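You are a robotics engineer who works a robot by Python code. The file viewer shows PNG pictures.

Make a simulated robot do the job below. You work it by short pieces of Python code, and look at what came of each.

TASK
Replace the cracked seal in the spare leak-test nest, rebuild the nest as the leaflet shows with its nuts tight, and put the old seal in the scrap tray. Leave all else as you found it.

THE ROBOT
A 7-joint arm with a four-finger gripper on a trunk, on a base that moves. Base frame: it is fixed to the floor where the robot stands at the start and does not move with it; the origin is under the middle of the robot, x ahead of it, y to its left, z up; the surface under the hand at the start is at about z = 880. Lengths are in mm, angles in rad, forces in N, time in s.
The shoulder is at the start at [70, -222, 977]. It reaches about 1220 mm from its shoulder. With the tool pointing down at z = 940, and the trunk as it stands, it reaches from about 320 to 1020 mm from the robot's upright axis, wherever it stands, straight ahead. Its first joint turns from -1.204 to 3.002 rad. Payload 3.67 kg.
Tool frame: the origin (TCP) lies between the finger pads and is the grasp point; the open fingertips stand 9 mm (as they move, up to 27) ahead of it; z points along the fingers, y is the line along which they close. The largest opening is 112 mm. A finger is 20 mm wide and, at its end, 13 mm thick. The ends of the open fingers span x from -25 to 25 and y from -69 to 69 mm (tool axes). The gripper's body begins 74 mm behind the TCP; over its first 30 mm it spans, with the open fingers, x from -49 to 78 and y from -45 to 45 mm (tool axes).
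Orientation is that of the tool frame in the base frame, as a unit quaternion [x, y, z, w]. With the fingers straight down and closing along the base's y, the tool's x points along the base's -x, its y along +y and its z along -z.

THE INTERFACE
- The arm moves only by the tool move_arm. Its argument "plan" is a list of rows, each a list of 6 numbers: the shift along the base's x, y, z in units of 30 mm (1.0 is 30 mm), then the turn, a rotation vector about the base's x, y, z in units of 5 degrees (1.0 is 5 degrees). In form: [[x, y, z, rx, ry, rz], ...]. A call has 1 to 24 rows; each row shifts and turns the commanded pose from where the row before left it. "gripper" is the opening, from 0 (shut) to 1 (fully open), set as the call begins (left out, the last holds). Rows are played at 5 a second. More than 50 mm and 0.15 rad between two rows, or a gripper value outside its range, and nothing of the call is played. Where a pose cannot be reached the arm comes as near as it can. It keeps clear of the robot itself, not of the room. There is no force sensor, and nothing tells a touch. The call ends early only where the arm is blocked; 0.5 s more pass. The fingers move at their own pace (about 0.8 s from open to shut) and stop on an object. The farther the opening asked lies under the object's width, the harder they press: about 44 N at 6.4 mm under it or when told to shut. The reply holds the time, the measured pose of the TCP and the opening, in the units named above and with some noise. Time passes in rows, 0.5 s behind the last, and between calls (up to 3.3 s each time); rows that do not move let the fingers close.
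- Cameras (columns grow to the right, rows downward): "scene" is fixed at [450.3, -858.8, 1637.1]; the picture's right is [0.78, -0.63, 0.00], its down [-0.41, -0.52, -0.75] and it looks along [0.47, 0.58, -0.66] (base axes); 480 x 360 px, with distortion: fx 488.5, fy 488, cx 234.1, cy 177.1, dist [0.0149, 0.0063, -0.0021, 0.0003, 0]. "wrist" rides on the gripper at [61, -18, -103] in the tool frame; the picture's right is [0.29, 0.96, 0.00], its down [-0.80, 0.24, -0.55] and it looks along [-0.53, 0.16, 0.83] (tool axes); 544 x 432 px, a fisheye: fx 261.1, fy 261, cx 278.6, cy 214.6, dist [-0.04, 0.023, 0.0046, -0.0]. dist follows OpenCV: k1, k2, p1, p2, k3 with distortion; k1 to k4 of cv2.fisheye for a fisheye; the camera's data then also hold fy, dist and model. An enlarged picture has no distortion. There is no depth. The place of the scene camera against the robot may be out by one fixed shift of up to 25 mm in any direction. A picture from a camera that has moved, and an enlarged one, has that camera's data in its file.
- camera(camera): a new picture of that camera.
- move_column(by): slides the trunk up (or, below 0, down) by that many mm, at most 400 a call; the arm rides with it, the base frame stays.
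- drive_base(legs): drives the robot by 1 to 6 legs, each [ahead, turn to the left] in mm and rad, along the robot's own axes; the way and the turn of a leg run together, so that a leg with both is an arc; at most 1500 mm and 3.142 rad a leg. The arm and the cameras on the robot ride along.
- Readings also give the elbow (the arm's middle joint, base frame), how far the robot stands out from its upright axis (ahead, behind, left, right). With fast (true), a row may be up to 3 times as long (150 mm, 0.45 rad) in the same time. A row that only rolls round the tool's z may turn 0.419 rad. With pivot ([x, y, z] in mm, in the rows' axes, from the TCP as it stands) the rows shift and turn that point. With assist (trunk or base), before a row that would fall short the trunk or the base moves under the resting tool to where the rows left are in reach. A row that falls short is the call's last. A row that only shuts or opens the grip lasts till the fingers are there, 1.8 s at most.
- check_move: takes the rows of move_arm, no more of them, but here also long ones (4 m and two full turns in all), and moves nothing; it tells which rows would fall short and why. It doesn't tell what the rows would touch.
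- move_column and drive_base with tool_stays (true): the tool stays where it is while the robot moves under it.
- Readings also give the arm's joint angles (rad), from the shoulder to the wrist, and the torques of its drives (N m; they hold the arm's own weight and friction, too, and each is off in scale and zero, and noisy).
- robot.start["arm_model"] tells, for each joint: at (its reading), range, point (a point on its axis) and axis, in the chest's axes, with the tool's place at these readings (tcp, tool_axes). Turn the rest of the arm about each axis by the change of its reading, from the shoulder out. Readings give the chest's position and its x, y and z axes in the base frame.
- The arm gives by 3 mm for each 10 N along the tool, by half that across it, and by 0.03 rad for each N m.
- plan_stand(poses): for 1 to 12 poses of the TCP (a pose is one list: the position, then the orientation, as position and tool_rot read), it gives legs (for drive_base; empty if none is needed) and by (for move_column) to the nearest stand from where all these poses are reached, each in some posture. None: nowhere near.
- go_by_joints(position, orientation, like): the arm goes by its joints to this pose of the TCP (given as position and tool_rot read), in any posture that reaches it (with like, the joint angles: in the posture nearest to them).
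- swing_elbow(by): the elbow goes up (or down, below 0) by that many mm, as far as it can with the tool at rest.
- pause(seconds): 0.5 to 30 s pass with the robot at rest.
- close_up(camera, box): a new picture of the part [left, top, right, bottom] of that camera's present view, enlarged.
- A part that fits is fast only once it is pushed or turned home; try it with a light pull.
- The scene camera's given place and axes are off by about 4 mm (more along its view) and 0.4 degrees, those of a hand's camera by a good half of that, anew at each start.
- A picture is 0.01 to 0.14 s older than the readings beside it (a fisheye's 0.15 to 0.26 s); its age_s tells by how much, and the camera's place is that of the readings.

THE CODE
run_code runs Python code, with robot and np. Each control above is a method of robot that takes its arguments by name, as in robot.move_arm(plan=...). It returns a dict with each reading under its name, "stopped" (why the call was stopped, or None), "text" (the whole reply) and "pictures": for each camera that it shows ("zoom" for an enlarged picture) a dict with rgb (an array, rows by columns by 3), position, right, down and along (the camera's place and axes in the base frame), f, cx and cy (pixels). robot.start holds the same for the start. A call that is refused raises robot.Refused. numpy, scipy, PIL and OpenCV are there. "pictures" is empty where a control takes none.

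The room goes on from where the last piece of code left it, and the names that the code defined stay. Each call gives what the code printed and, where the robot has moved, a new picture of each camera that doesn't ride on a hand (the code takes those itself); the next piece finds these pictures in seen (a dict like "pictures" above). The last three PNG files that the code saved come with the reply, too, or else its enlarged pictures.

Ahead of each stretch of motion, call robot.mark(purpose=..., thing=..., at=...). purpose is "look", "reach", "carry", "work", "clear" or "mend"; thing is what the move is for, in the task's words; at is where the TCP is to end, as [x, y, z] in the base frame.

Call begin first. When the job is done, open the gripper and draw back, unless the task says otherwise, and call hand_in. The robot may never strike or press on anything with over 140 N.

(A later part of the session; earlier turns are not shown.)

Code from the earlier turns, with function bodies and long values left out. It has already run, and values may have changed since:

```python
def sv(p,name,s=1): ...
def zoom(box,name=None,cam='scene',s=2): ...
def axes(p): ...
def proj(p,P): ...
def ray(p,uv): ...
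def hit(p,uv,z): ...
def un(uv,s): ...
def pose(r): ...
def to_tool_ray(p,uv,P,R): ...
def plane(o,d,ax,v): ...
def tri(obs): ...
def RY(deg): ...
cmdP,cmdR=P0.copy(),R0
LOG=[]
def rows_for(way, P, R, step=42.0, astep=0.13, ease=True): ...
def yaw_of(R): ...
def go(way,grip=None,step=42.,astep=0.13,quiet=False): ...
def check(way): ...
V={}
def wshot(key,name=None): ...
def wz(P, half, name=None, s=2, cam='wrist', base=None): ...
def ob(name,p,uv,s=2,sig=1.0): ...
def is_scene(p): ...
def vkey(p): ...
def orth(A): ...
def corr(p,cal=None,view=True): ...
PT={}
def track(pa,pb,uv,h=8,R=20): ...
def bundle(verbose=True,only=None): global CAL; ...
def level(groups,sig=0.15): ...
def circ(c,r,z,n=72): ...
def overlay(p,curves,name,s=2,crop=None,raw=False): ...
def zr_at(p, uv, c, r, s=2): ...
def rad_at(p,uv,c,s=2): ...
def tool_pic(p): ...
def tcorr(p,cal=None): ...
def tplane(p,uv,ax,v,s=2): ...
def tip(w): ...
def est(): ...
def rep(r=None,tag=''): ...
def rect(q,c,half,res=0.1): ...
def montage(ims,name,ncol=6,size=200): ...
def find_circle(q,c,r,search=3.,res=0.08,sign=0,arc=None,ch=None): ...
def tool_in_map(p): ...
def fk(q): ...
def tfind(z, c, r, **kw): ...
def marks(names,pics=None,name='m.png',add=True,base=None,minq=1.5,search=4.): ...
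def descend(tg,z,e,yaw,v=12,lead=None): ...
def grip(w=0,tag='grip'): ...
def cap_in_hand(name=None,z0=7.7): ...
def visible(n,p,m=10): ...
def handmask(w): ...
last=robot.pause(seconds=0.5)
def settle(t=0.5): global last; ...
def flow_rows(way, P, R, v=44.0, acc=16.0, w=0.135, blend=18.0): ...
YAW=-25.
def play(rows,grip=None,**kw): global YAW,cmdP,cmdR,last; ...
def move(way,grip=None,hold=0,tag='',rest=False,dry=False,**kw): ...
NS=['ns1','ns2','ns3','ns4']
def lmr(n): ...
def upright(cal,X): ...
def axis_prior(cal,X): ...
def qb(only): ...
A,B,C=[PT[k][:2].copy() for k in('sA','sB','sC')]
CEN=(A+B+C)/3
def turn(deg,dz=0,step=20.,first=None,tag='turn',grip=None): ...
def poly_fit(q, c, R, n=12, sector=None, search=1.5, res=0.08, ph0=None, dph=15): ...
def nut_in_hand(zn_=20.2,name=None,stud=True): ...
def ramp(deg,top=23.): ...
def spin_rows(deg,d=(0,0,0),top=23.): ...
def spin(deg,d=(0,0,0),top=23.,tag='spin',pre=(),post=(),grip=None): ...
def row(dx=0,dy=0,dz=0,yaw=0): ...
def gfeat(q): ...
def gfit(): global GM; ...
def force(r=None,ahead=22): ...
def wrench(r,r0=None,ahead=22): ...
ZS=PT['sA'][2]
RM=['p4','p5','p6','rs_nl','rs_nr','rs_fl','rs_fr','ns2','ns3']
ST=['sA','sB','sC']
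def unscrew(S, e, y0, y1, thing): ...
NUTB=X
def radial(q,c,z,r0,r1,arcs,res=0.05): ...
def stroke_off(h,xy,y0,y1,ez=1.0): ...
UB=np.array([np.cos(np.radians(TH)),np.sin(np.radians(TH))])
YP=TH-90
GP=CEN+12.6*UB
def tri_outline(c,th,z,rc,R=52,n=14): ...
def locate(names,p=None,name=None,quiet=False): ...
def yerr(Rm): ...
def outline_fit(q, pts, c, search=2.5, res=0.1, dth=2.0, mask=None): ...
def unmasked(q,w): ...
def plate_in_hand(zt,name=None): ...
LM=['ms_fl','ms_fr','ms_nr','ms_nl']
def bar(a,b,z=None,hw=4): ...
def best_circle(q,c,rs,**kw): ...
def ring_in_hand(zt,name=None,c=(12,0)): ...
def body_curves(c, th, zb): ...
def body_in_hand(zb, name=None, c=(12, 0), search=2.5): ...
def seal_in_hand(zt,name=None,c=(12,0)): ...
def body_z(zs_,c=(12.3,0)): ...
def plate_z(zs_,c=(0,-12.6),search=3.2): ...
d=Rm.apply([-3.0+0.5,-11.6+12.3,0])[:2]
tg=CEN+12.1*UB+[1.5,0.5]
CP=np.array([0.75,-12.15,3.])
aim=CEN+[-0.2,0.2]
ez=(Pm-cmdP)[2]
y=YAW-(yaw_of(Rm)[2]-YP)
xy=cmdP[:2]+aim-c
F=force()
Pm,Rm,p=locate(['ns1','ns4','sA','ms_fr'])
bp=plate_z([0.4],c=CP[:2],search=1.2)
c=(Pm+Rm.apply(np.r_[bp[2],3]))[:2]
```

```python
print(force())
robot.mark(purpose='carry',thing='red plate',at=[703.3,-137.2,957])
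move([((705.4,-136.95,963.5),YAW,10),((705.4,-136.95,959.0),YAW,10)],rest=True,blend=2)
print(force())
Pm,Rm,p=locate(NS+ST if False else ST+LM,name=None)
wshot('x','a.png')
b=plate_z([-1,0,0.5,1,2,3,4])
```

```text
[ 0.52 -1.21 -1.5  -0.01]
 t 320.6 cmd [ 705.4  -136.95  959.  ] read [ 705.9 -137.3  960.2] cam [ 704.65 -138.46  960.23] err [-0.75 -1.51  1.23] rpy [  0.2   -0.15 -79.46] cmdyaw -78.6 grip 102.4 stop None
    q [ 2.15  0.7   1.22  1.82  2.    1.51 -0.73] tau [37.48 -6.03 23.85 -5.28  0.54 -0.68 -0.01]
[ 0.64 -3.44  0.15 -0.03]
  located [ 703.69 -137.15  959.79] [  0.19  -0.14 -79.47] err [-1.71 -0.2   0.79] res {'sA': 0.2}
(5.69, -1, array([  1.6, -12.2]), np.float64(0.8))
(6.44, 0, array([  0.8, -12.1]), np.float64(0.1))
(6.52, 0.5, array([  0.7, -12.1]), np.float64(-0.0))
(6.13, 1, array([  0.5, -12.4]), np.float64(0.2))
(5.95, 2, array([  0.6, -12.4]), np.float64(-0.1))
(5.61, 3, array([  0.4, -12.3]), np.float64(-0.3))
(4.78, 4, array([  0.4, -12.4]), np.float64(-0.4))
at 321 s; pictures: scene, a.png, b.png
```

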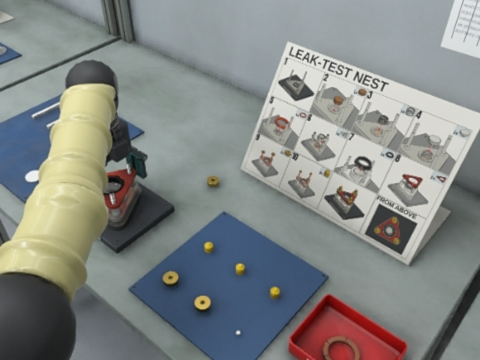

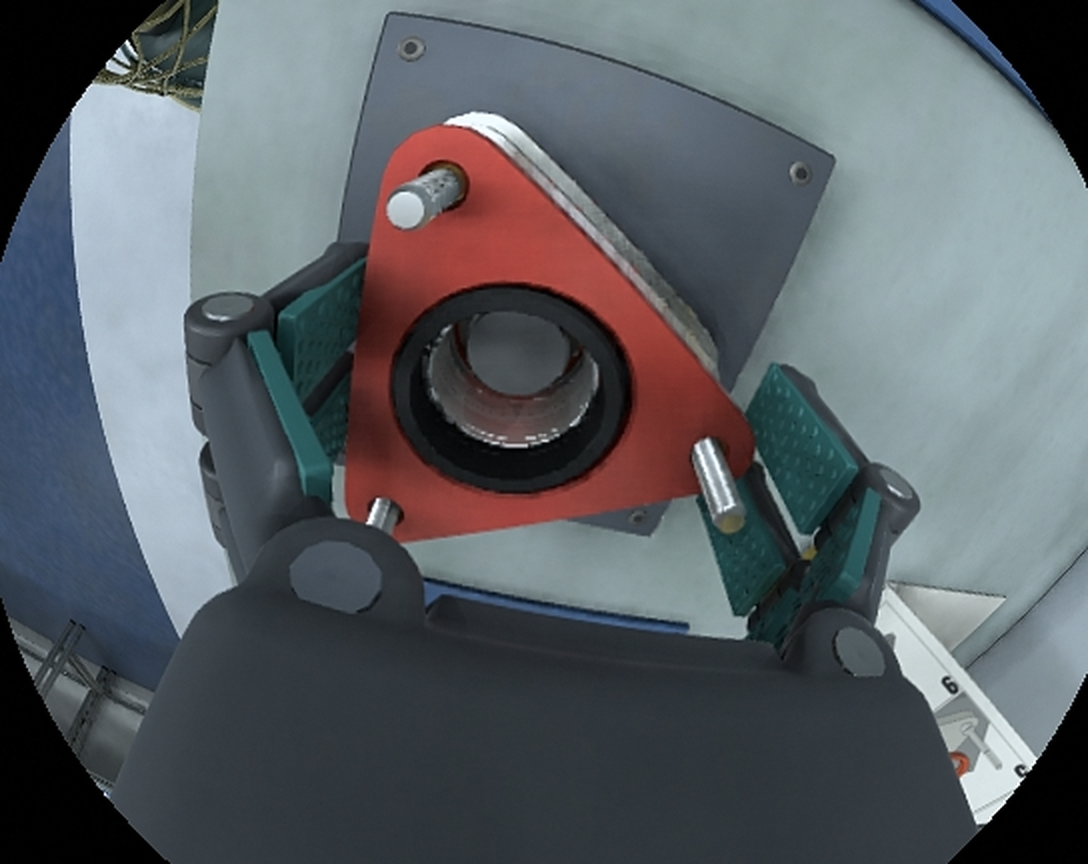

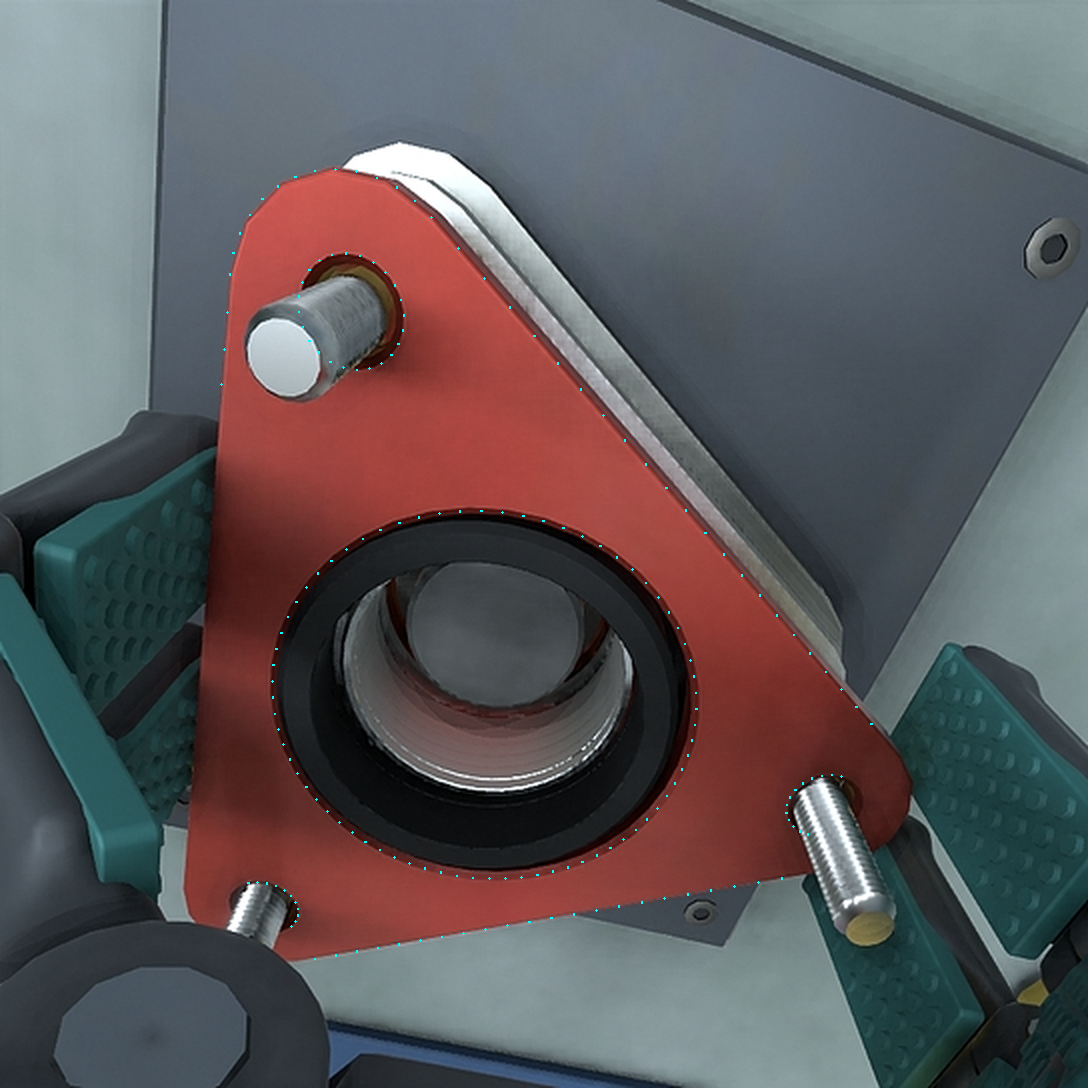

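```python
move([((705.4,-136.95,955.0),YAW,10)],rest=True)
print(force())
Pm,Rm,p=locate(NS)
b=plate_z([-1,-0.5,0,0.5,1,2])
print('plate top z',Pm[2]-b[1])
```

```text
t 321.6 cmd [ 705.4  -136.95  955.  ] read [ 706.  -137.1  958.1] cam [ 704.34 -138.14  958.12] err [-1.06 -1.19  3.12] rpy [  0.02  -0.01 -79.41] cmdyaw -78.6 grip 102.4 stop None
    q [ 2.15  0.7   1.22  1.82  2.    1.51 -0.73] tau [36.28 -6.11 22.61 -5.46  0.55 -0.78 -0.03]
[ 0.22 -3.67  2.21 -0.04]
  located [ 703.98 -136.9   957.74] [  0.03  -0.06 -79.4 ] err [-1.42  0.05  2.74] res {'ns1': 0.6, 'ns3': 0.8, 'ns4': 0.9}
(5.91, -1, array([  1.6, -12.3]), np.float64(0.8))
(6.13, -0.5, array([  1.4, -12.2]), np.float64(0.9))
(6.18, 0, array([  1.1, -12. ]), np.float64(-0.1))
(6.26, 0.5, array([  0.8, -12.1]), np.float64(-0.1))
(5.95, 1, array([  0.7, -12.1]), np.float64(-0.1))
(5.14, 2, array([  0.5, -12.5]), np.float64(0.1))
plate top z 957.2377240024614
at 322 s; pictures: scene, b.png
```

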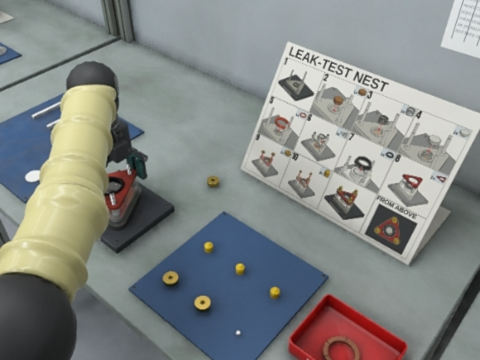

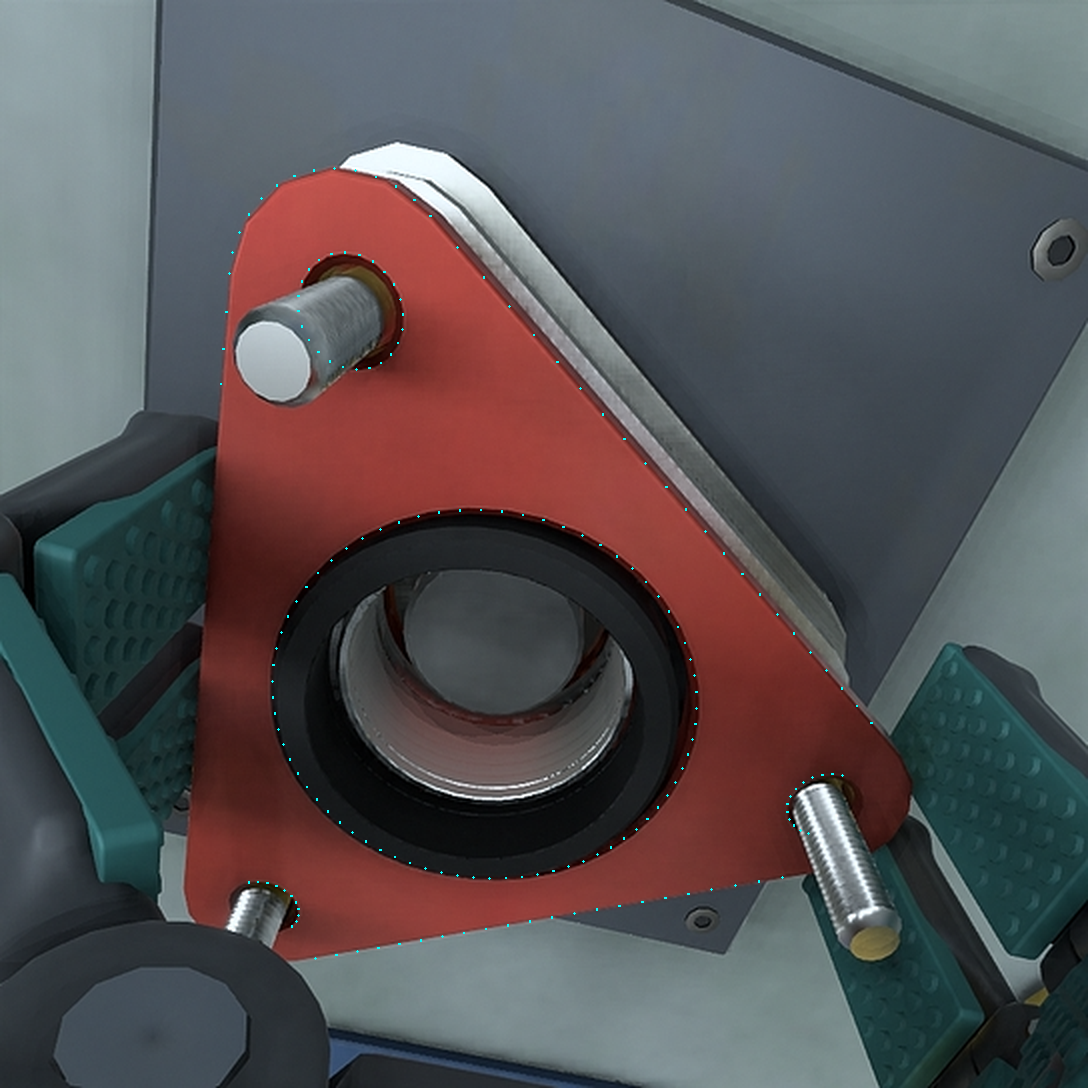

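```python
robot.mark(purpose='clear',thing='red plate',at=[704,-137,1015])
play([row(0,0,0.8),row(0,0,0.8),row()],112); settle(); rep()
print(force())
Pm,Rm,p=locate(NS)
b=plate_z([-2,-1,-0.5,0,0.5,1,2])
print('plate top z',Pm[2]-b[1], 'centre', Pm+Rm.apply([b[2][0],b[2][1],b[1]]), CEN)
wshot('x','a.png');
```

```text
t 323.0 cmd [ 705.4  -136.95  956.6 ] read [ 705.2 -136.   956.5] cam [ 703.82 -137.79  957.69] err [-1.58 -0.84  1.09] rpy [  0.01   0.02 -79.41] cmdyaw -78.6 grip 111.9 stop None
    q [ 2.15  0.7   1.22  1.82  2.    1.5  -0.72] tau [37.03 -3.82 22.29 -6.12 -0.02 -0.05  0.02]
[-0.1   0.1   0.91  0.  ]
  located [ 703.46 -136.57  957.42] [ -0.03  -0.04 -79.4 ] err [-1.94  0.38  0.82] res {'ns1': 0.8, 'ns2': 0.7, 'ns3': 0.2, 'ns4': 0.8}
(5.33, -2, array([  1.2, -11.9]), np.float64(-0.7))
(5.92, -1, array([  0.8, -11.8]), np.float64(-0.9))
(6.18, -0.5, array([  0.7, -11.7]), np.float64(0.4))
(6.5, 0, array([  0.4, -11.7]), np.float64(-0.0))
(6.43, 0.5, array([  0.2, -11.7]), np.float64(-0.0))
(5.95, 1, array([  0.1, -11.8]), np.float64(-0.1))
(5.17, 2, array([ -0. , -11.9]), np.float64(-0.2))
plate top z 957.4224989107613 centre [ 691.89 -138.33  957.43] [ 691.48 -139.03]
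at 323 s; pictures: scene, b.png, a.png
```

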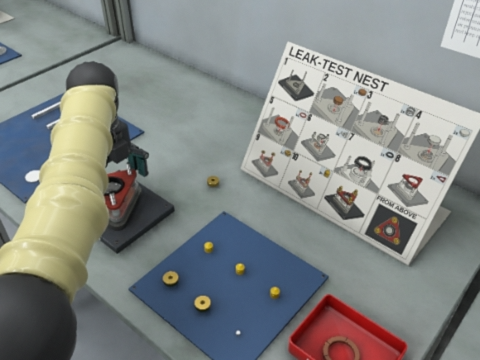

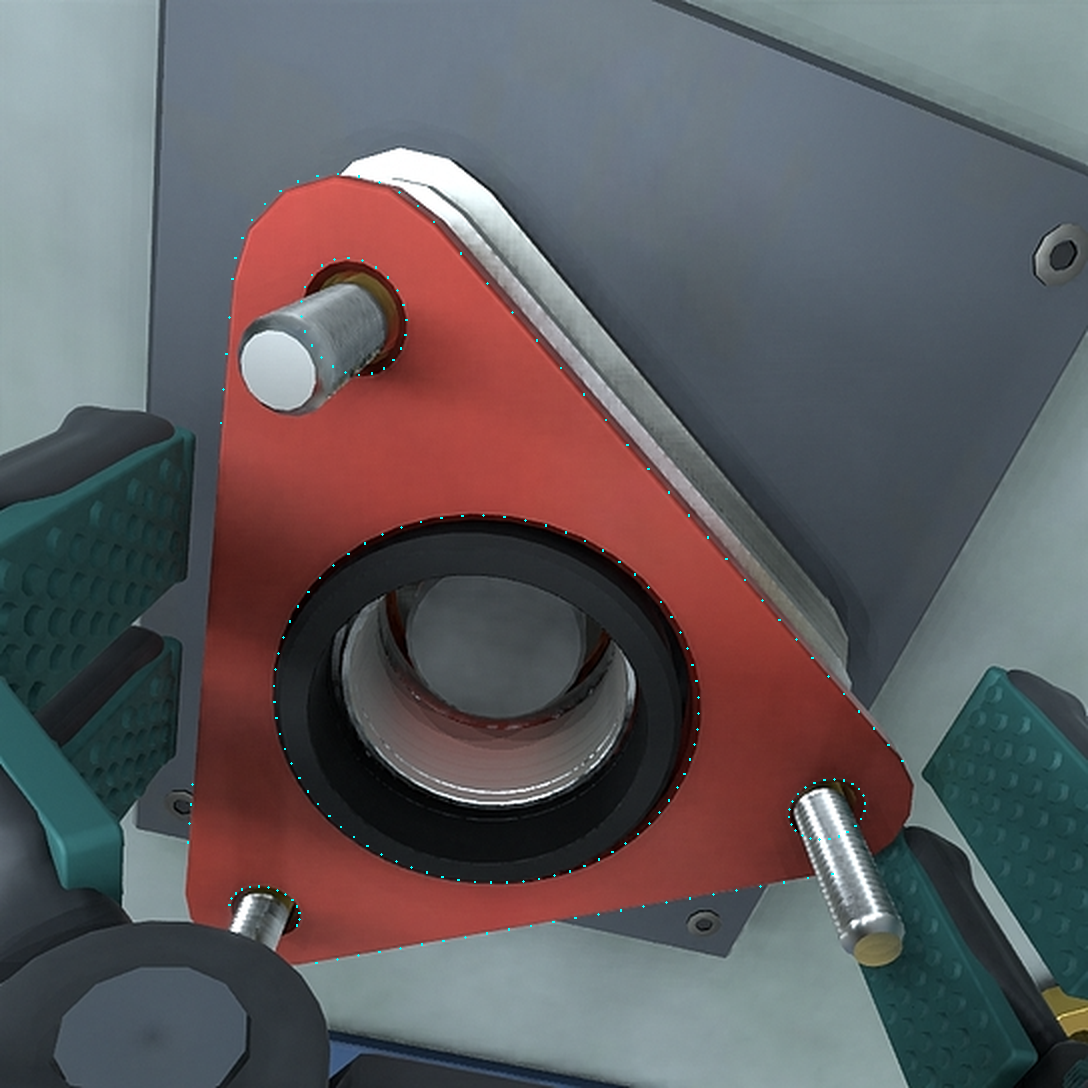

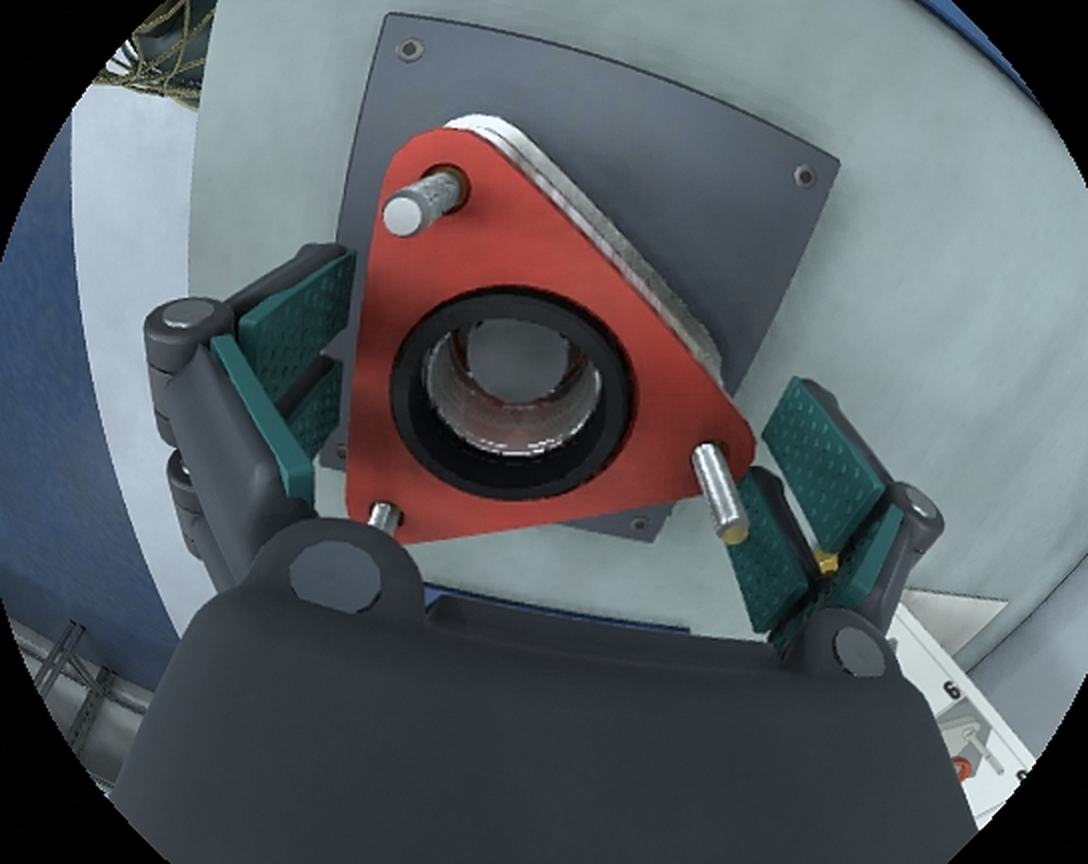

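```python
for k,(p_,r_) in V.items():
    try: print(k, r_['time_s'], r_['position'], r_['grip_width'])
    except Exception as ex: print(k,'?')
print(PT.keys()); print(NS,ST,LM,RM); print(NUTB)
zoom([60,150,180,255],'a.png');
```

```text
w1 ?
w2 ?
w2b ?
w3 ?
g1 ?
h ?
x ?
dict_keys(['b1a', 'b1b', 'b2a', 'b2b', 'capA', 'capB', 'd1', 'd2', 'ms_fl', 'ms_nr', 'ns1', 'ns2', 'p1', 'small', 'ns3', 'ns4', 'p2', 'p3', 'p4', 'p5', 'p6', 'rs_fr', 'rs_nl', 'capC', 'rs_fl', 'rs_nr', 'ms_fr', 'ms_nl', 'sA', 'sB', 'sC'])
['ns1', 'ns2', 'ns3', 'ns4'] ['sA', 'sB', 'sC'] ['ms_fl', 'ms_fr', 'ms_nr', 'ms_nl'] ['p4', 'p5', 'p6', 'rs_nl', 'rs_nr', 'rs_fl', 'rs_fr', 'ns2', 'ns3']
[ 904.94 -194.31  893.7 ]
at 323 s; pictures: a.png
```

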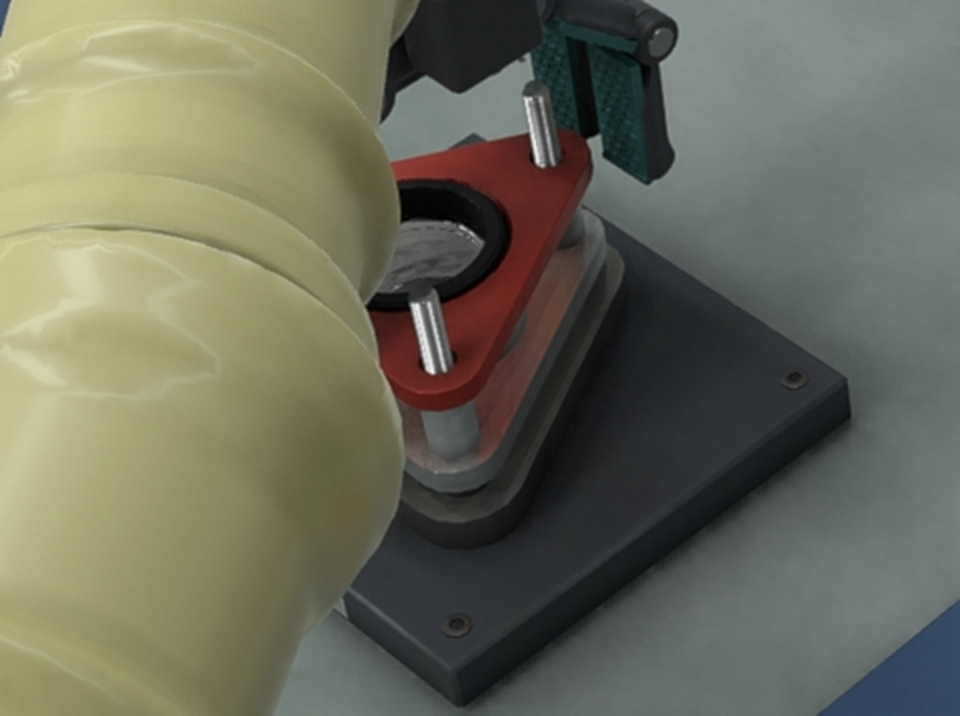

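```python
# which nut came from where (from my own log)
for c,R_,r_ in LOG:
    if r_['time_s']<200 and 20<r_['grip_width']<28 and c[2]>1005: print(r_['time_s'],c,r_['grip_width'])
robot.mark(purpose='clear',thing='red plate',at=[705,-137,1020])
way=[((705.4,-137,1030),YAW,30),((NUTB[0]-35,NUTB[1]+10,1005),-80),((NUTB[0]+1,NUTB[1],940),-80,25)]
move(way,dry=True,blend=25)
rows=flow_rows(way,cmdP,cmdR,blend=25); print(np.cumsum(np.array(rows)[:,:3]*30,0)+cmdP)
```

```text
188.9 [ 674.26 -188.73 1020.53] 25.6
11 rows, fast False every row is in reach
[[ 705.4  -136.96  969.89]
 [ 705.4  -136.98  996.65]
 [ 712.27 -138.97 1023.6 ]
 [ 747.32 -149.05 1023.63]
 [ 787.8  -160.69 1017.48]
 [ 828.29 -172.33 1011.33]
 [ 861.46 -181.85 1003.82]
 [ 879.2  -186.87  987.82]
 [ 891.   -190.16  966.98]
 [ 901.65 -193.11  947.75]
 [ 905.94 -194.31  940.  ]]
at 323 s; pictures: scene
```

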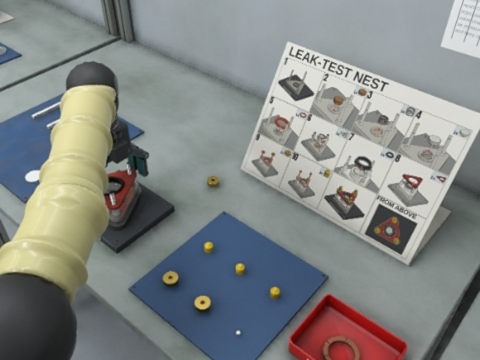

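```python
print([(r_['time_s'],np.round(c[:2]).tolist()) for c,R_,r_ in LOG if r_['time_s']<200 and 20<r_['grip_width']<28])
robot.mark(purpose='reach',thing='nut',at=[NUTB[0],NUTB[1],910])
way=[((705.4,-137,1030),YAW,30),((NUTB[0]-35,NUTB[1]+10,1005),-80),((NUTB[0]+1,NUTB[1],945),-80,25)]
move(way,blend=25,rest=True)
p=wshot('x','a.png')
z=wz(NUTB,40); q=corr(z)
X,ph,s,vis=poly_fit(q,NUTB,14,search=4); print(X,ph,s)
X2,s2,v2=find_circle(q,X,4.0,search=2); print(X2,s2)
montage([('n',vis),('h',v2)],'b.png',2,400)
print('tool',tool_in_map(p))
```

```text
[(40.3, [660.0, -102.0]), (41.6, [660.0, -102.0]), (42.7, [660.0, -102.0]), (44.6, [660.0, -102.0]), (46.6, [660.0, -102.0]), (47.4, [660.0, -102.0]), (52.6, [660.0, -101.0]), (54.4, [660.0, -101.0]), (56.2, [660.0, -101.0]), (57.7, [660.0, -101.0]), (62.2, [660.0, -101.0]), (64.1, [660.0, -101.0]), (65.9, [660.0, -101.0]), (67.6, [660.0, -101.0]), (68.1, [659.0, -101.0]), (76.4, [659.0, -101.0]), (85.0, [659.0, -101.0]), (89.1, [683.0, -366.0]), (90.4, [684.0, -366.0]), (101.0, [743.0, -131.0]), (109.0, [743.0, -131.0]), (117.1, [743.0, -131.0]), (125.2, [743.0, -131.0]), (133.4, [743.0, -131.0]), (154.5, [674.0, -189.0]), (162.7, [674.0, -189.0]), (171.1, [674.0, -189.0]), (179.2, [674.0, -189.0]), (187.3, [674.0, -189.0]), (188.9, [674.0, -189.0]), (192.1, [699.0, -444.0]), (193.7, [698.0, -441.0])]
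 t 326.1 cmd [ 905.94 -194.31  945.  ] read [ 905.4 -194.7  946.2] cam [ 904.56 -195.24  945.01] err [-1.38 -0.93  0.01] rpy [ -0.09   0.06 -80.59] cmdyaw -80.0 grip 111.9 stop None
    q [ 2.    0.53  1.2   1.24  1.96  1.56 -1.09] tau [48.64 -0.63 20.96 -5.21 -0.11 -0.06  0.1 ]
[ 905.18 -194.07  893.7 ] 8.0 3.4316754290096094
[ 905.3  -193.95  893.7 ] 2.352871137456208
tool (array([ 904.56, -195.24,  945.01]), Rotation.from_matrix(array([[-0.16,  0.99, -0.  ],
                            [ 0.99,  0.16,  0.  ],
                            [ 0.  , -0.  , -1.  ]])))
at 326 s; pictures: scene, a.png, b.png
```

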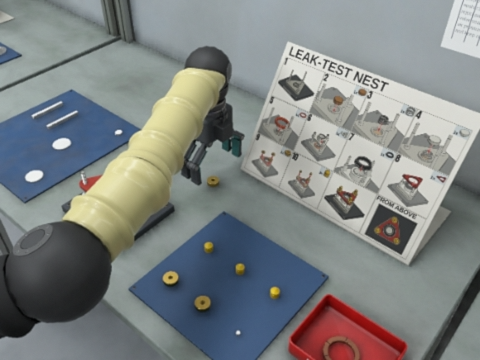

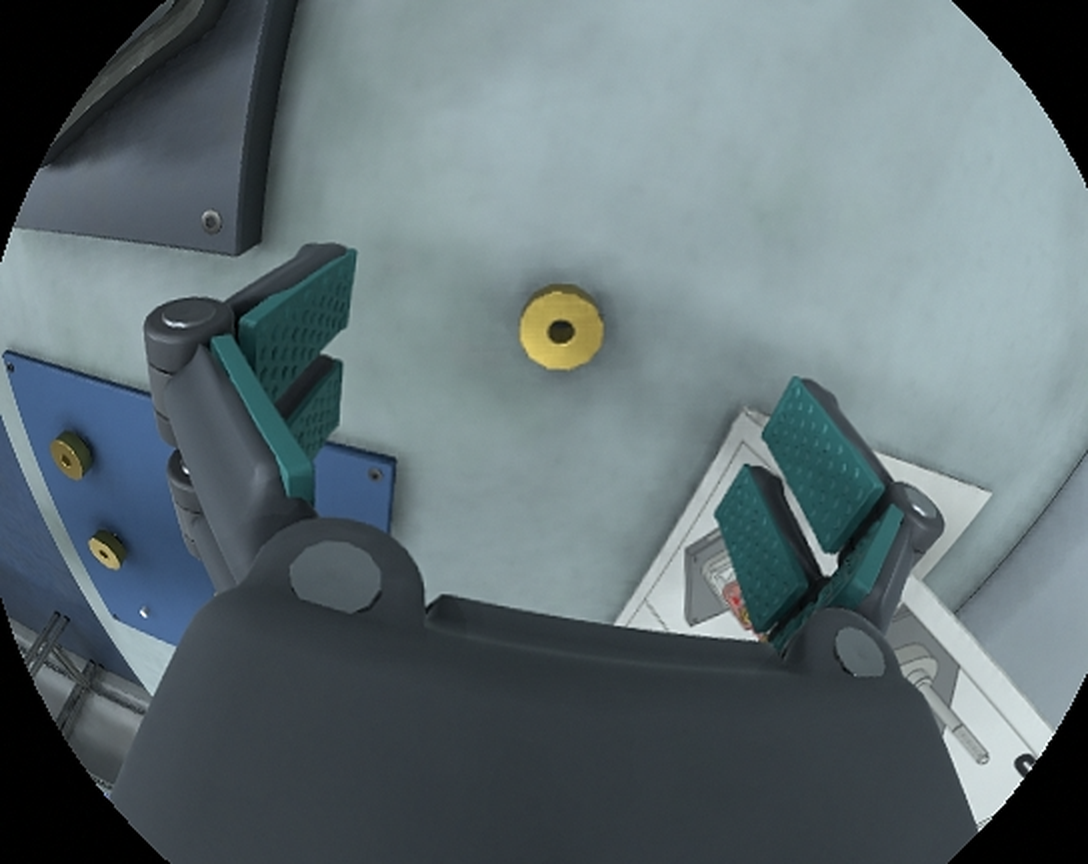

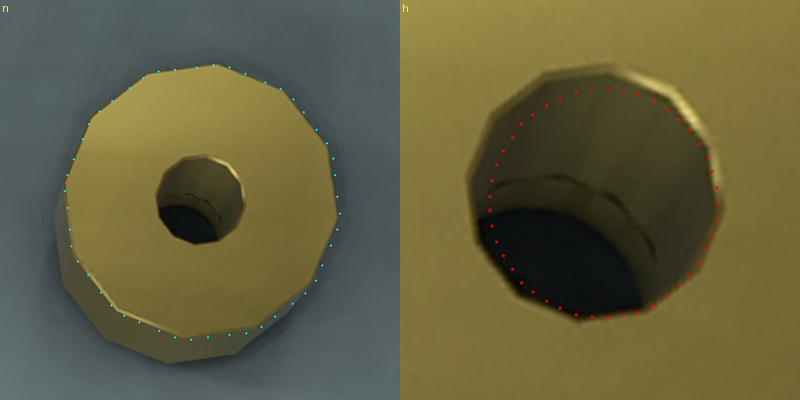

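```python
Pm,Rm,p=locate(['ns2','ns3','rs_fl','rs_nl','p6'])
z=wz(NUTB,40); q=corr(z); o=q['position']
for zz in np.arange(890,897,1.):
    c=o+(X-o)*(zz-o[2])/(X[2]-o[2])
    X_,ph,s,vis=poly_fit(q,c,14,search=1.5,ph0=8,dph=4); print(zz,X_,ph,round(s,2))
for R in (13.6,13.7,13.8,13.9,14,14.1):
    X_,ph,s,vis=poly_fit(q,X,R,search=1.5,ph0=8,dph=4); print(R,X_,ph,round(s,2))
print(PT['ns2'],PT['ns3'],PT['p4'],PT['p5'],PT['p1'])
```

```text
located [ 904.48 -194.76  945.63] [ -0.07   0.03 -80.6 ] err [-1.46 -0.46  0.63] res {'ns3': 0.6, 'rs_fl': 0.5, 'p6': 0.3}
890.0 [ 905.84 -195.51  890.  ] 7.0 3.07
891.0 [ 905.64 -195.06  891.  ] 7.0 3.21
892.0 [ 905.37 -194.6   892.  ] 7.0 3.37
893.0 [ 905.26 -194.15  893.  ] 7.0 3.19
894.0 [ 905.06 -193.77  894.  ] 9.0 2.65
895.0 [ 905.11 -193.32  895.  ] 8.0 2.22
896.0 [ 905.08 -192.94  896.  ] 7.0 2.1
13.6 [ 905.04 -194.21  893.7 ] 6.0 2.58
13.7 [ 905.1  -194.15  893.7 ] 7.0 3.18
13.8 [ 905.   -193.93  893.7 ] 7.0 3.24
13.9 [ 905.06 -193.95  893.7 ] 7.0 3.35
14 [ 905.12 -193.89  893.7 ] 8.0 2.82
14.1 [ 905.34 -193.83  893.7 ] 8.0 2.29
[ 648.89 -226.55  897.9 ] [ 777.66 -202.3   897.87] [ 682.93 -364.78  890.7 ] [ 697.71 -443.52  890.68] [ 781.22 -346.13  890.68]
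at 326 s; pictures: 869_zoom.png, 870_zoom.png, 872_zoom.png
```

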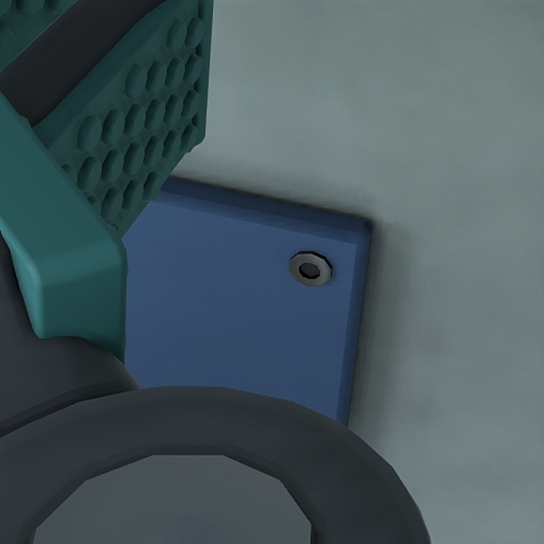

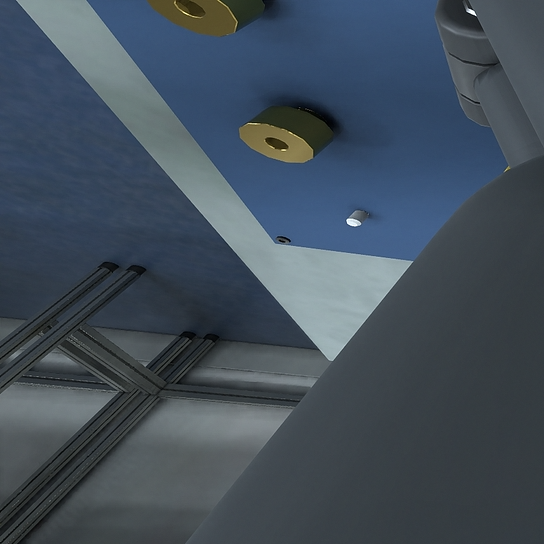

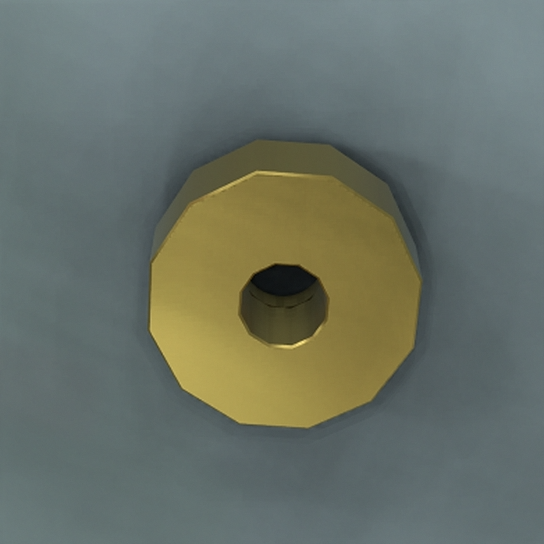

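```python
e=Pm-cmdP; e[2]=1.2
tg=np.array([905.1,-194.0])
move([(np.r_[tg,925]-e,-81.5,16),(np.r_[tg,909.8]-e,-81.5,12)],grip=44,blend=4,rest=True)
print(force())
X,ph,h=nut_in_hand(16.3,'b.png',stud=False)
wshot('x','a.png');
```

```text
t 327.8 cmd [ 906.56 -193.54  908.6 ] read [ 906.6 -193.7  909.8] cam [ 905.75 -194.29  910.36] err [-0.81 -0.74  1.76] rpy [ -0.07  -0.08 -81.85] cmdyaw -81.5 grip 43.5 stop None
    q [ 1.97  0.53  1.19  1.26  1.95  1.51 -1.06] tau [48.47 -1.06 22.11 -4.96 -0.19 -0.16  0.09]
[-0.63  0.19  0.08  0.06]
  nut in hand [-0.82 -0.74 16.3 ] phase 1 q 4.1
at 328 s; pictures: scene, b.png, a.png
```

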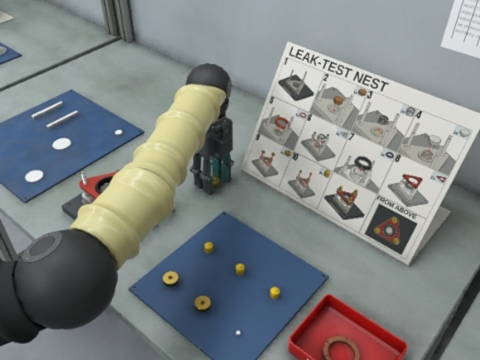

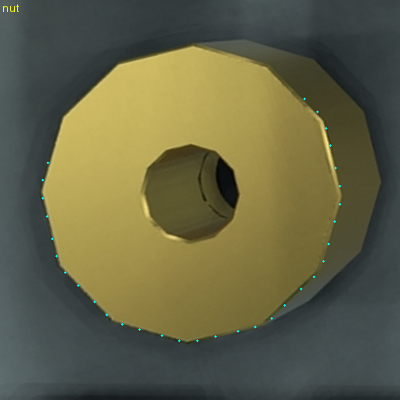

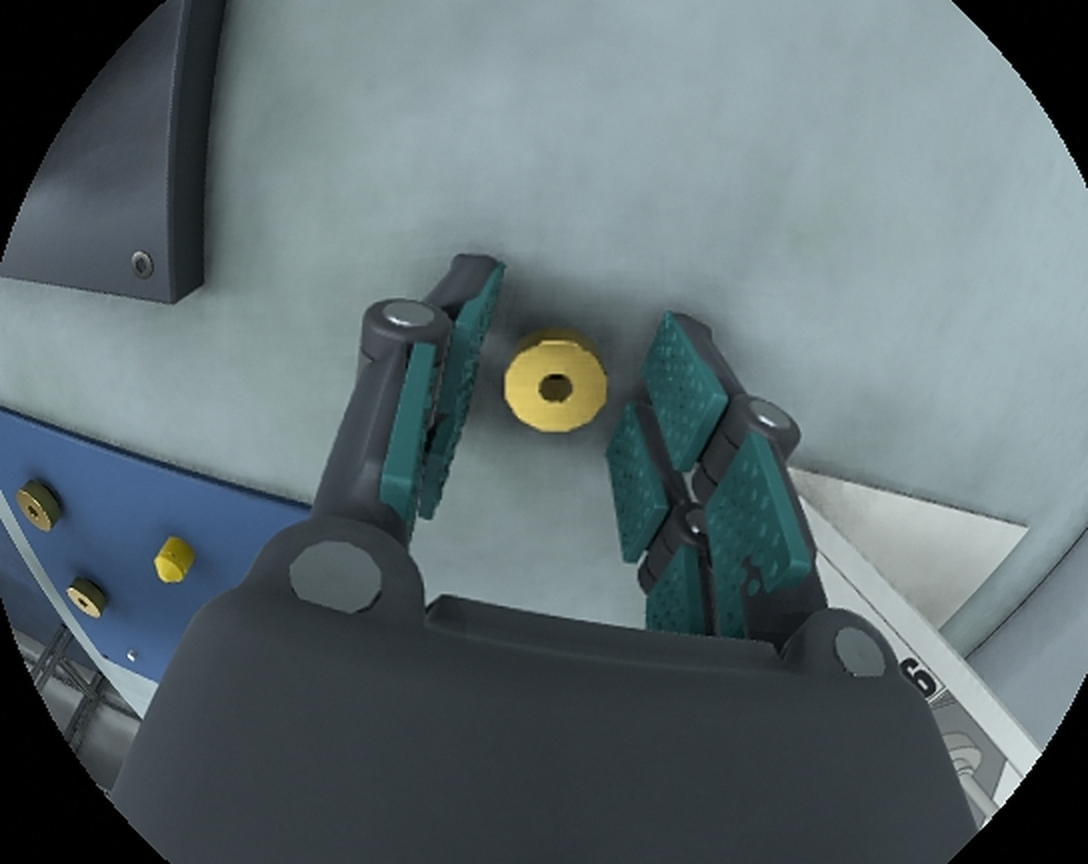

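```python
grip(20); 
print(force())
z=zoom([225,125,345,245],None,'wrist'); q=tcorr(z)
for zz in (15,16,17,18,19):
    X,ph,s,vis=poly_fit(q,[0,0,zz],14,sector=[(-45,200)],search=2.5); print(X,ph,round(s,2))
X,ph,h=nut_in_hand(16.5,'b.png',stud=False)
wshot('x','a.png');
```

```text
grip width 27.3 wrench [-0.02 -0.07  0.23  0.08]
[-0.02 -0.07  0.23  0.08]
[-0.02 -0.5  15.  ] 0.0 3.01
[-0.66 -0.26 16.  ] 0.0 3.25
[-1.3   0.06 17.  ] 0.0 4.14
[-1.78  0.3  18.  ] 0.0 4.53
[-2.5   0.54 19.  ] 0.0 4.27
  nut in hand [-1.06 -0.1  16.5 ] phase 1 q 3.7
at 328 s; pictures: scene, b.png, a.png
```

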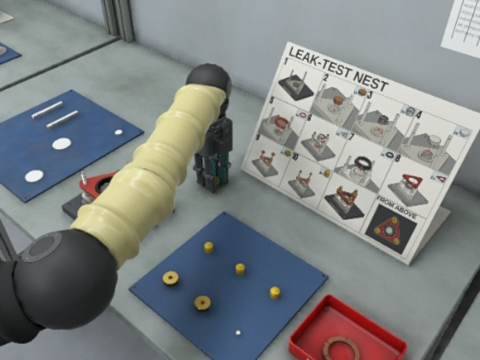

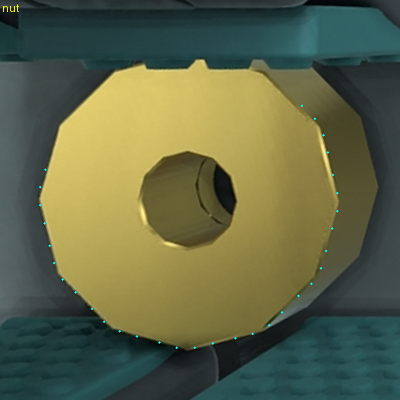

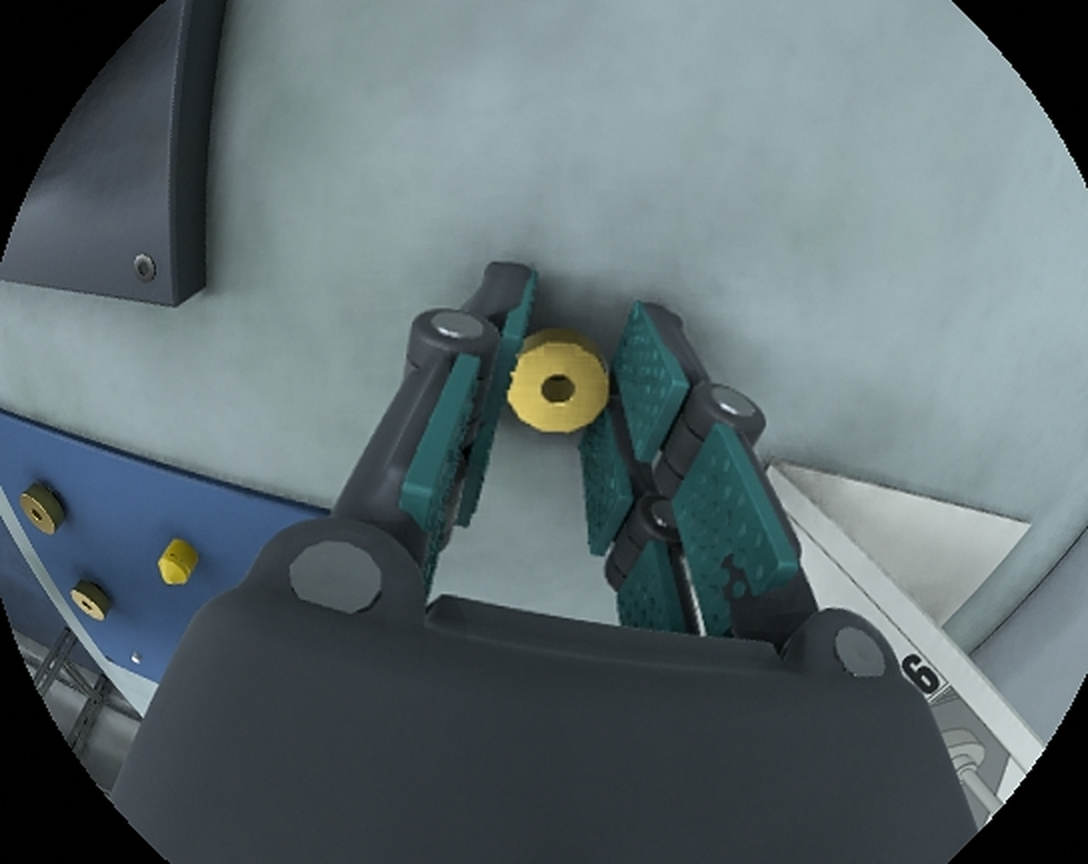

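```python
settle(); print(last['grip_width'],force())
z=zoom([225,125,345,245],None,'wrist'); q=tcorr(z)
for zz in (15,16,17,18,19):
    X,ph,s,vis=poly_fit(q,[0,0,zz],14,sector=[(-45,200)],search=2.5); print(X,ph,round(s,2))
X,ph,h=nut_in_hand(17,'b.png',stud=False)
print([(r_['time_s'],r_['grip_width']) for c,R_,r_ in LOG if r_['time_s']<200 and 20<r_['grip_width']<30])
```

```text
27.3 [ 0.66  0.08  0.82 -0.01]
[ 0.06 -0.5  15.  ] 0.0 2.98
[-0.66 -0.26 16.  ] 0.0 3.24
[-1.3   0.06 17.  ] 0.0 4.11
[-1.78  0.3  18.  ] 1.0 4.47
[-2.5   0.54 19.  ] 0.0 4.26
  nut in hand [-1.3   0.06 17.  ] phase 0 q 4.1
[(40.3, 25.6), (41.6, 25.6), (42.7, 25.6), (44.6, 25.6), (46.6, 25.6), (47.4, 25.6), (52.6, 25.5), (54.4, 25.1), (56.2, 25.1), (57.7, 25.1), (62.2, 25.3), (64.1, 25.3), (65.9, 25.3), (67.6, 25.3), (68.1, 25.3), (76.4, 25.7), (85.0, 25.6), (89.1, 25.6), (90.4, 25.6), (101.0, 25.4), (109.0, 25.5), (117.1, 25.1), (125.2, 25.2), (133.4, 25.4), (154.5, 25.8), (162.7, 25.6), (171.1, 25.4), (179.2, 25.0), (187.3, 25.6), (188.9, 25.6), (192.1, 25.6), (193.7, 25.6)]
at 329 s; pictures: scene, b.png
```

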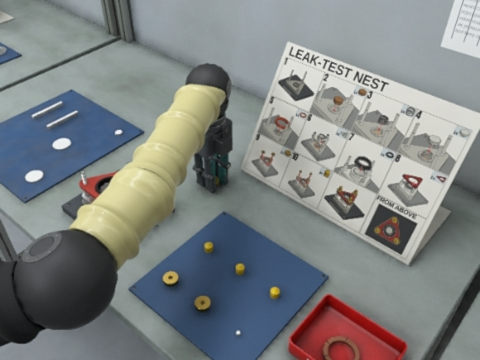

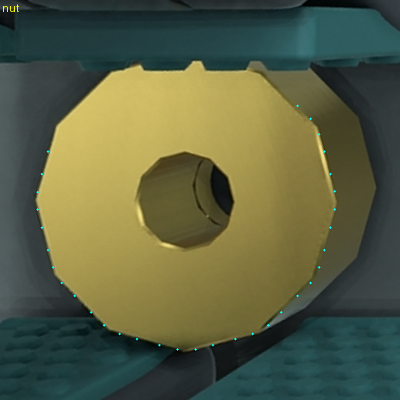

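```python
robot.mark(purpose='mend',thing='nut',at=[906,-196,908.5])
d=cmdR.apply([-1.7,0.25,0])
play([row(),row(d[0],d[1],-1.8)],33); settle()
print(force())
X,ph,h=nut_in_hand(16.,'b.png',stud=False)
```

```text
[-0.18 -0.17  0.9   0.06]
  nut in hand [-0.66 -0.42 16.  ] phase 0 q 4.0
at 330 s; pictures: scene, b.png
```

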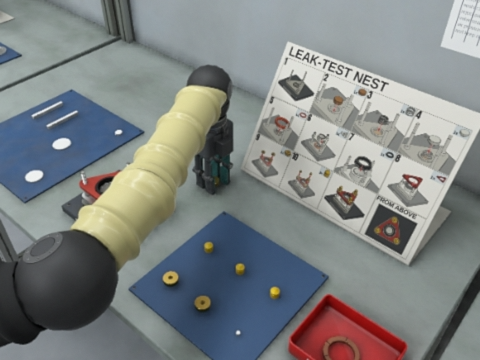

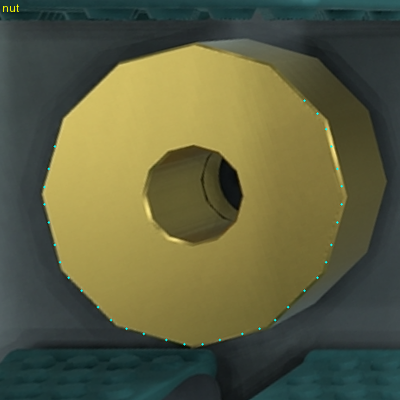

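```python
def nut_scan(zs=np.arange(13,20.1,1.),sector=[(-45,200)],pr=True):
    z=zoom([225,125,345,245],None,'wrist'); q=tcorr(z); out=[]
    for zz in zs:
        X,ph,s,vis=poly_fit(q,[0,0,zz],14,sector=sector,search=2.8); out.append((s,X,ph,vis))
        if pr: print('   ',X,ph,round(s,2))
    b=max(out,key=lambda o:o[0]); montage([('n',b[3])],'b.png',1,500); return b[1],b[2]
print(nut_scan(sector=None)); rep()
```

```text
[ 1.28 -0.8  13.  ] 1.0 3.06
    [ 0.56 -0.8  14.  ] 1.0 3.81
    [-0.   -0.64 15.  ] 1.0 4.54
    [-0.72 -0.4  16.  ] 0.0 4.41
    [-1.28 -0.24 17.  ] 1.0 4.19
    [-1.92 -0.24 18.  ] 1.0 3.3
    [-2.64 -0.   19.  ] 1.0 2.95
    [-2.8 -0.4 20. ] 27.0 2.46
(array([-0.  , -0.64, 15.  ]), np.float64(1.0))
 t 330.4 cmd [ 907.06 -195.19  906.8 ] read [ 907.4 -194.8  908.1] cam [ 905.83 -196.23  906.17] err [-1.23 -1.04 -0.63] rpy [ -0.11   0.09 -82.35] cmdyaw -81.5 grip 33.4 stop None
    q [ 1.97  0.54  1.18  1.26  1.95  1.51 -1.05] tau [48.31 -1.76 21.19 -4.32 -0.08 -0.13  0.1 ]
at 330 s; pictures: b.png
```

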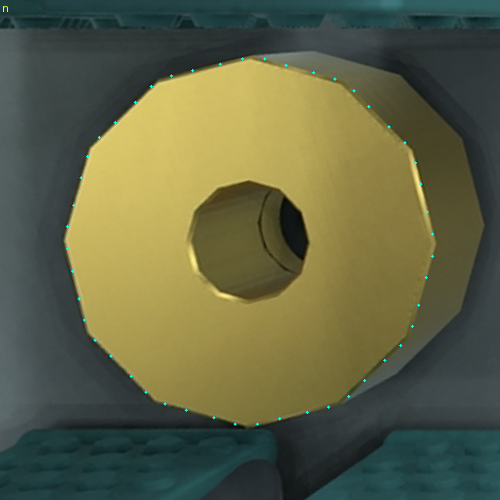

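```python
robot.mark(purpose='reach',thing='nut',at=[906,-195.5,908])
grip(20); settle(); print(last['grip_width'])
print(nut_scan(zs=np.arange(14,17.6,.5)))
way=[((907,-195.2,935),-78,20),((870,-178,1030),-40),((B[0]+1,B[1],1040),35),((B[0]+1,B[1]-0.5,1020),40,14)]
move(way,dry=True,w=0.16,blend=25)
rows=flow_rows(way,cmdP,cmdR,blend=25,w=0.16); print(np.c_[np.cumsum(np.array(rows)[:,:3]*30,0)+cmdP,np.cumsum(np.array(rows)[:,5]*5)+YAW])
```

```text
grip width 25.1 wrench [ 0.94 -0.09  0.87  0.03]
25.1
    [ 0.72 -0.08 14.  ] 0.0 3.5
    [ 0.48  0.08 14.5 ] 0.0 3.89
    [ 0.24  0.24 15.  ] 0.0 4.03
    [-0.   0.4 15.5] 1.0 3.87
    [-0.48  0.32 16.  ] 0.0 3.81
    [-0.72  0.48 16.5 ] 0.0 3.96
    [-1.04  0.64 17.  ] 0.0 3.86
    [-1.28  0.8  17.5 ] 1.0 3.63
(array([ 0.24,  0.24, 15.  ]), np.float64(0.0))
18 rows, fast True every row is in reach
[[ 907.03 -195.19  919.84  -79.88]
 [ 905.16 -194.34  937.73  -76.36]
 [ 899.4  -191.67  954.52  -70.19]
 [ 891.04 -187.78  975.99  -61.61]
 [ 882.48 -183.8   997.94  -52.82]
 [ 873.89 -179.82 1019.74  -44.04]
 [ 861.99 -174.93 1030.61  -35.26]
 [ 847.19 -169.24 1031.8   -26.47]
 [ 832.38 -163.56 1032.97  -17.69]
 [ 817.58 -157.87 1034.15   -8.91]
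 [ 802.77 -152.18 1035.32   -0.12]
 [ 787.96 -146.5  1036.49    8.66]
 [ 773.15 -140.81 1037.66   17.44]
 [ 758.7  -135.26 1038.8    26.01]
 [ 748.63 -131.41 1039.08   32.11]
 [ 744.52 -129.91 1035.91   35.43]
 [ 743.55 -129.76 1027.11   38.22]
 [ 743.55 -129.94 1020.     40.  ]]
at 332 s; pictures: scene, b.png
```

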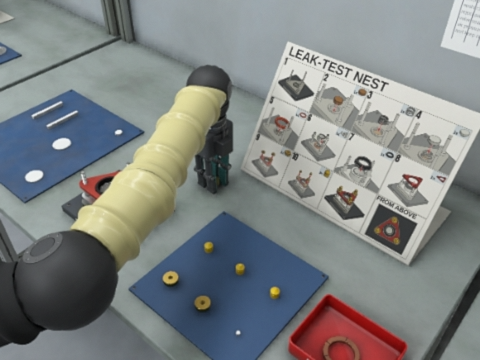

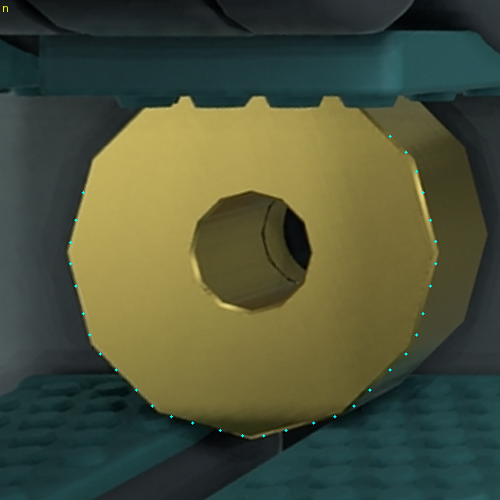

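```python
robot.mark(purpose='carry',thing='nut',at=[B[0],B[1],991])
move(way,w=0.145,blend=25,rest=True)
Pm,Rm,p=locate(NS+['sA','sC'],name='m.png')
print(nut_scan(zs=np.arange(14,17.6,.5),pr=False))
wshot('x','a.png');
print('stud in tool',Rm.inv().apply(np.r_[B[:2],ZS]-Pm))
```

```text
t 336.7 cmd [ 743.55 -129.94 1020.  ] read [ 742.6 -128.6 1020.8] cam [ 742.14 -125.91 1021.39] err [-1.41  4.03  1.39] rpy [ 0.09 -0.06 39.23] cmdyaw 40.0 grip 25.1 stop None
    q [ 2.02  0.66  1.47  1.66  1.94  1.71 -2.82] tau [41.45 -2.28 22.42 -4.74 -0.03 -0.04  0.05]
  located [ 742.41 -127.52 1021.1 ] [ 0.02 -0.05 39.28] err [-1.14  2.42  1.1 ] res {'ns1': 0.2, 'ns3': 0.3, 'sA': 0.5, 'sC': 0.1}
(array([ 0.56,  0.08, 14.5 ]), np.float64(0.0))
stud in tool [ 1.14 -1.59 36.07]
at 337 s; pictures: scene, m.png, b.png, a.png
```

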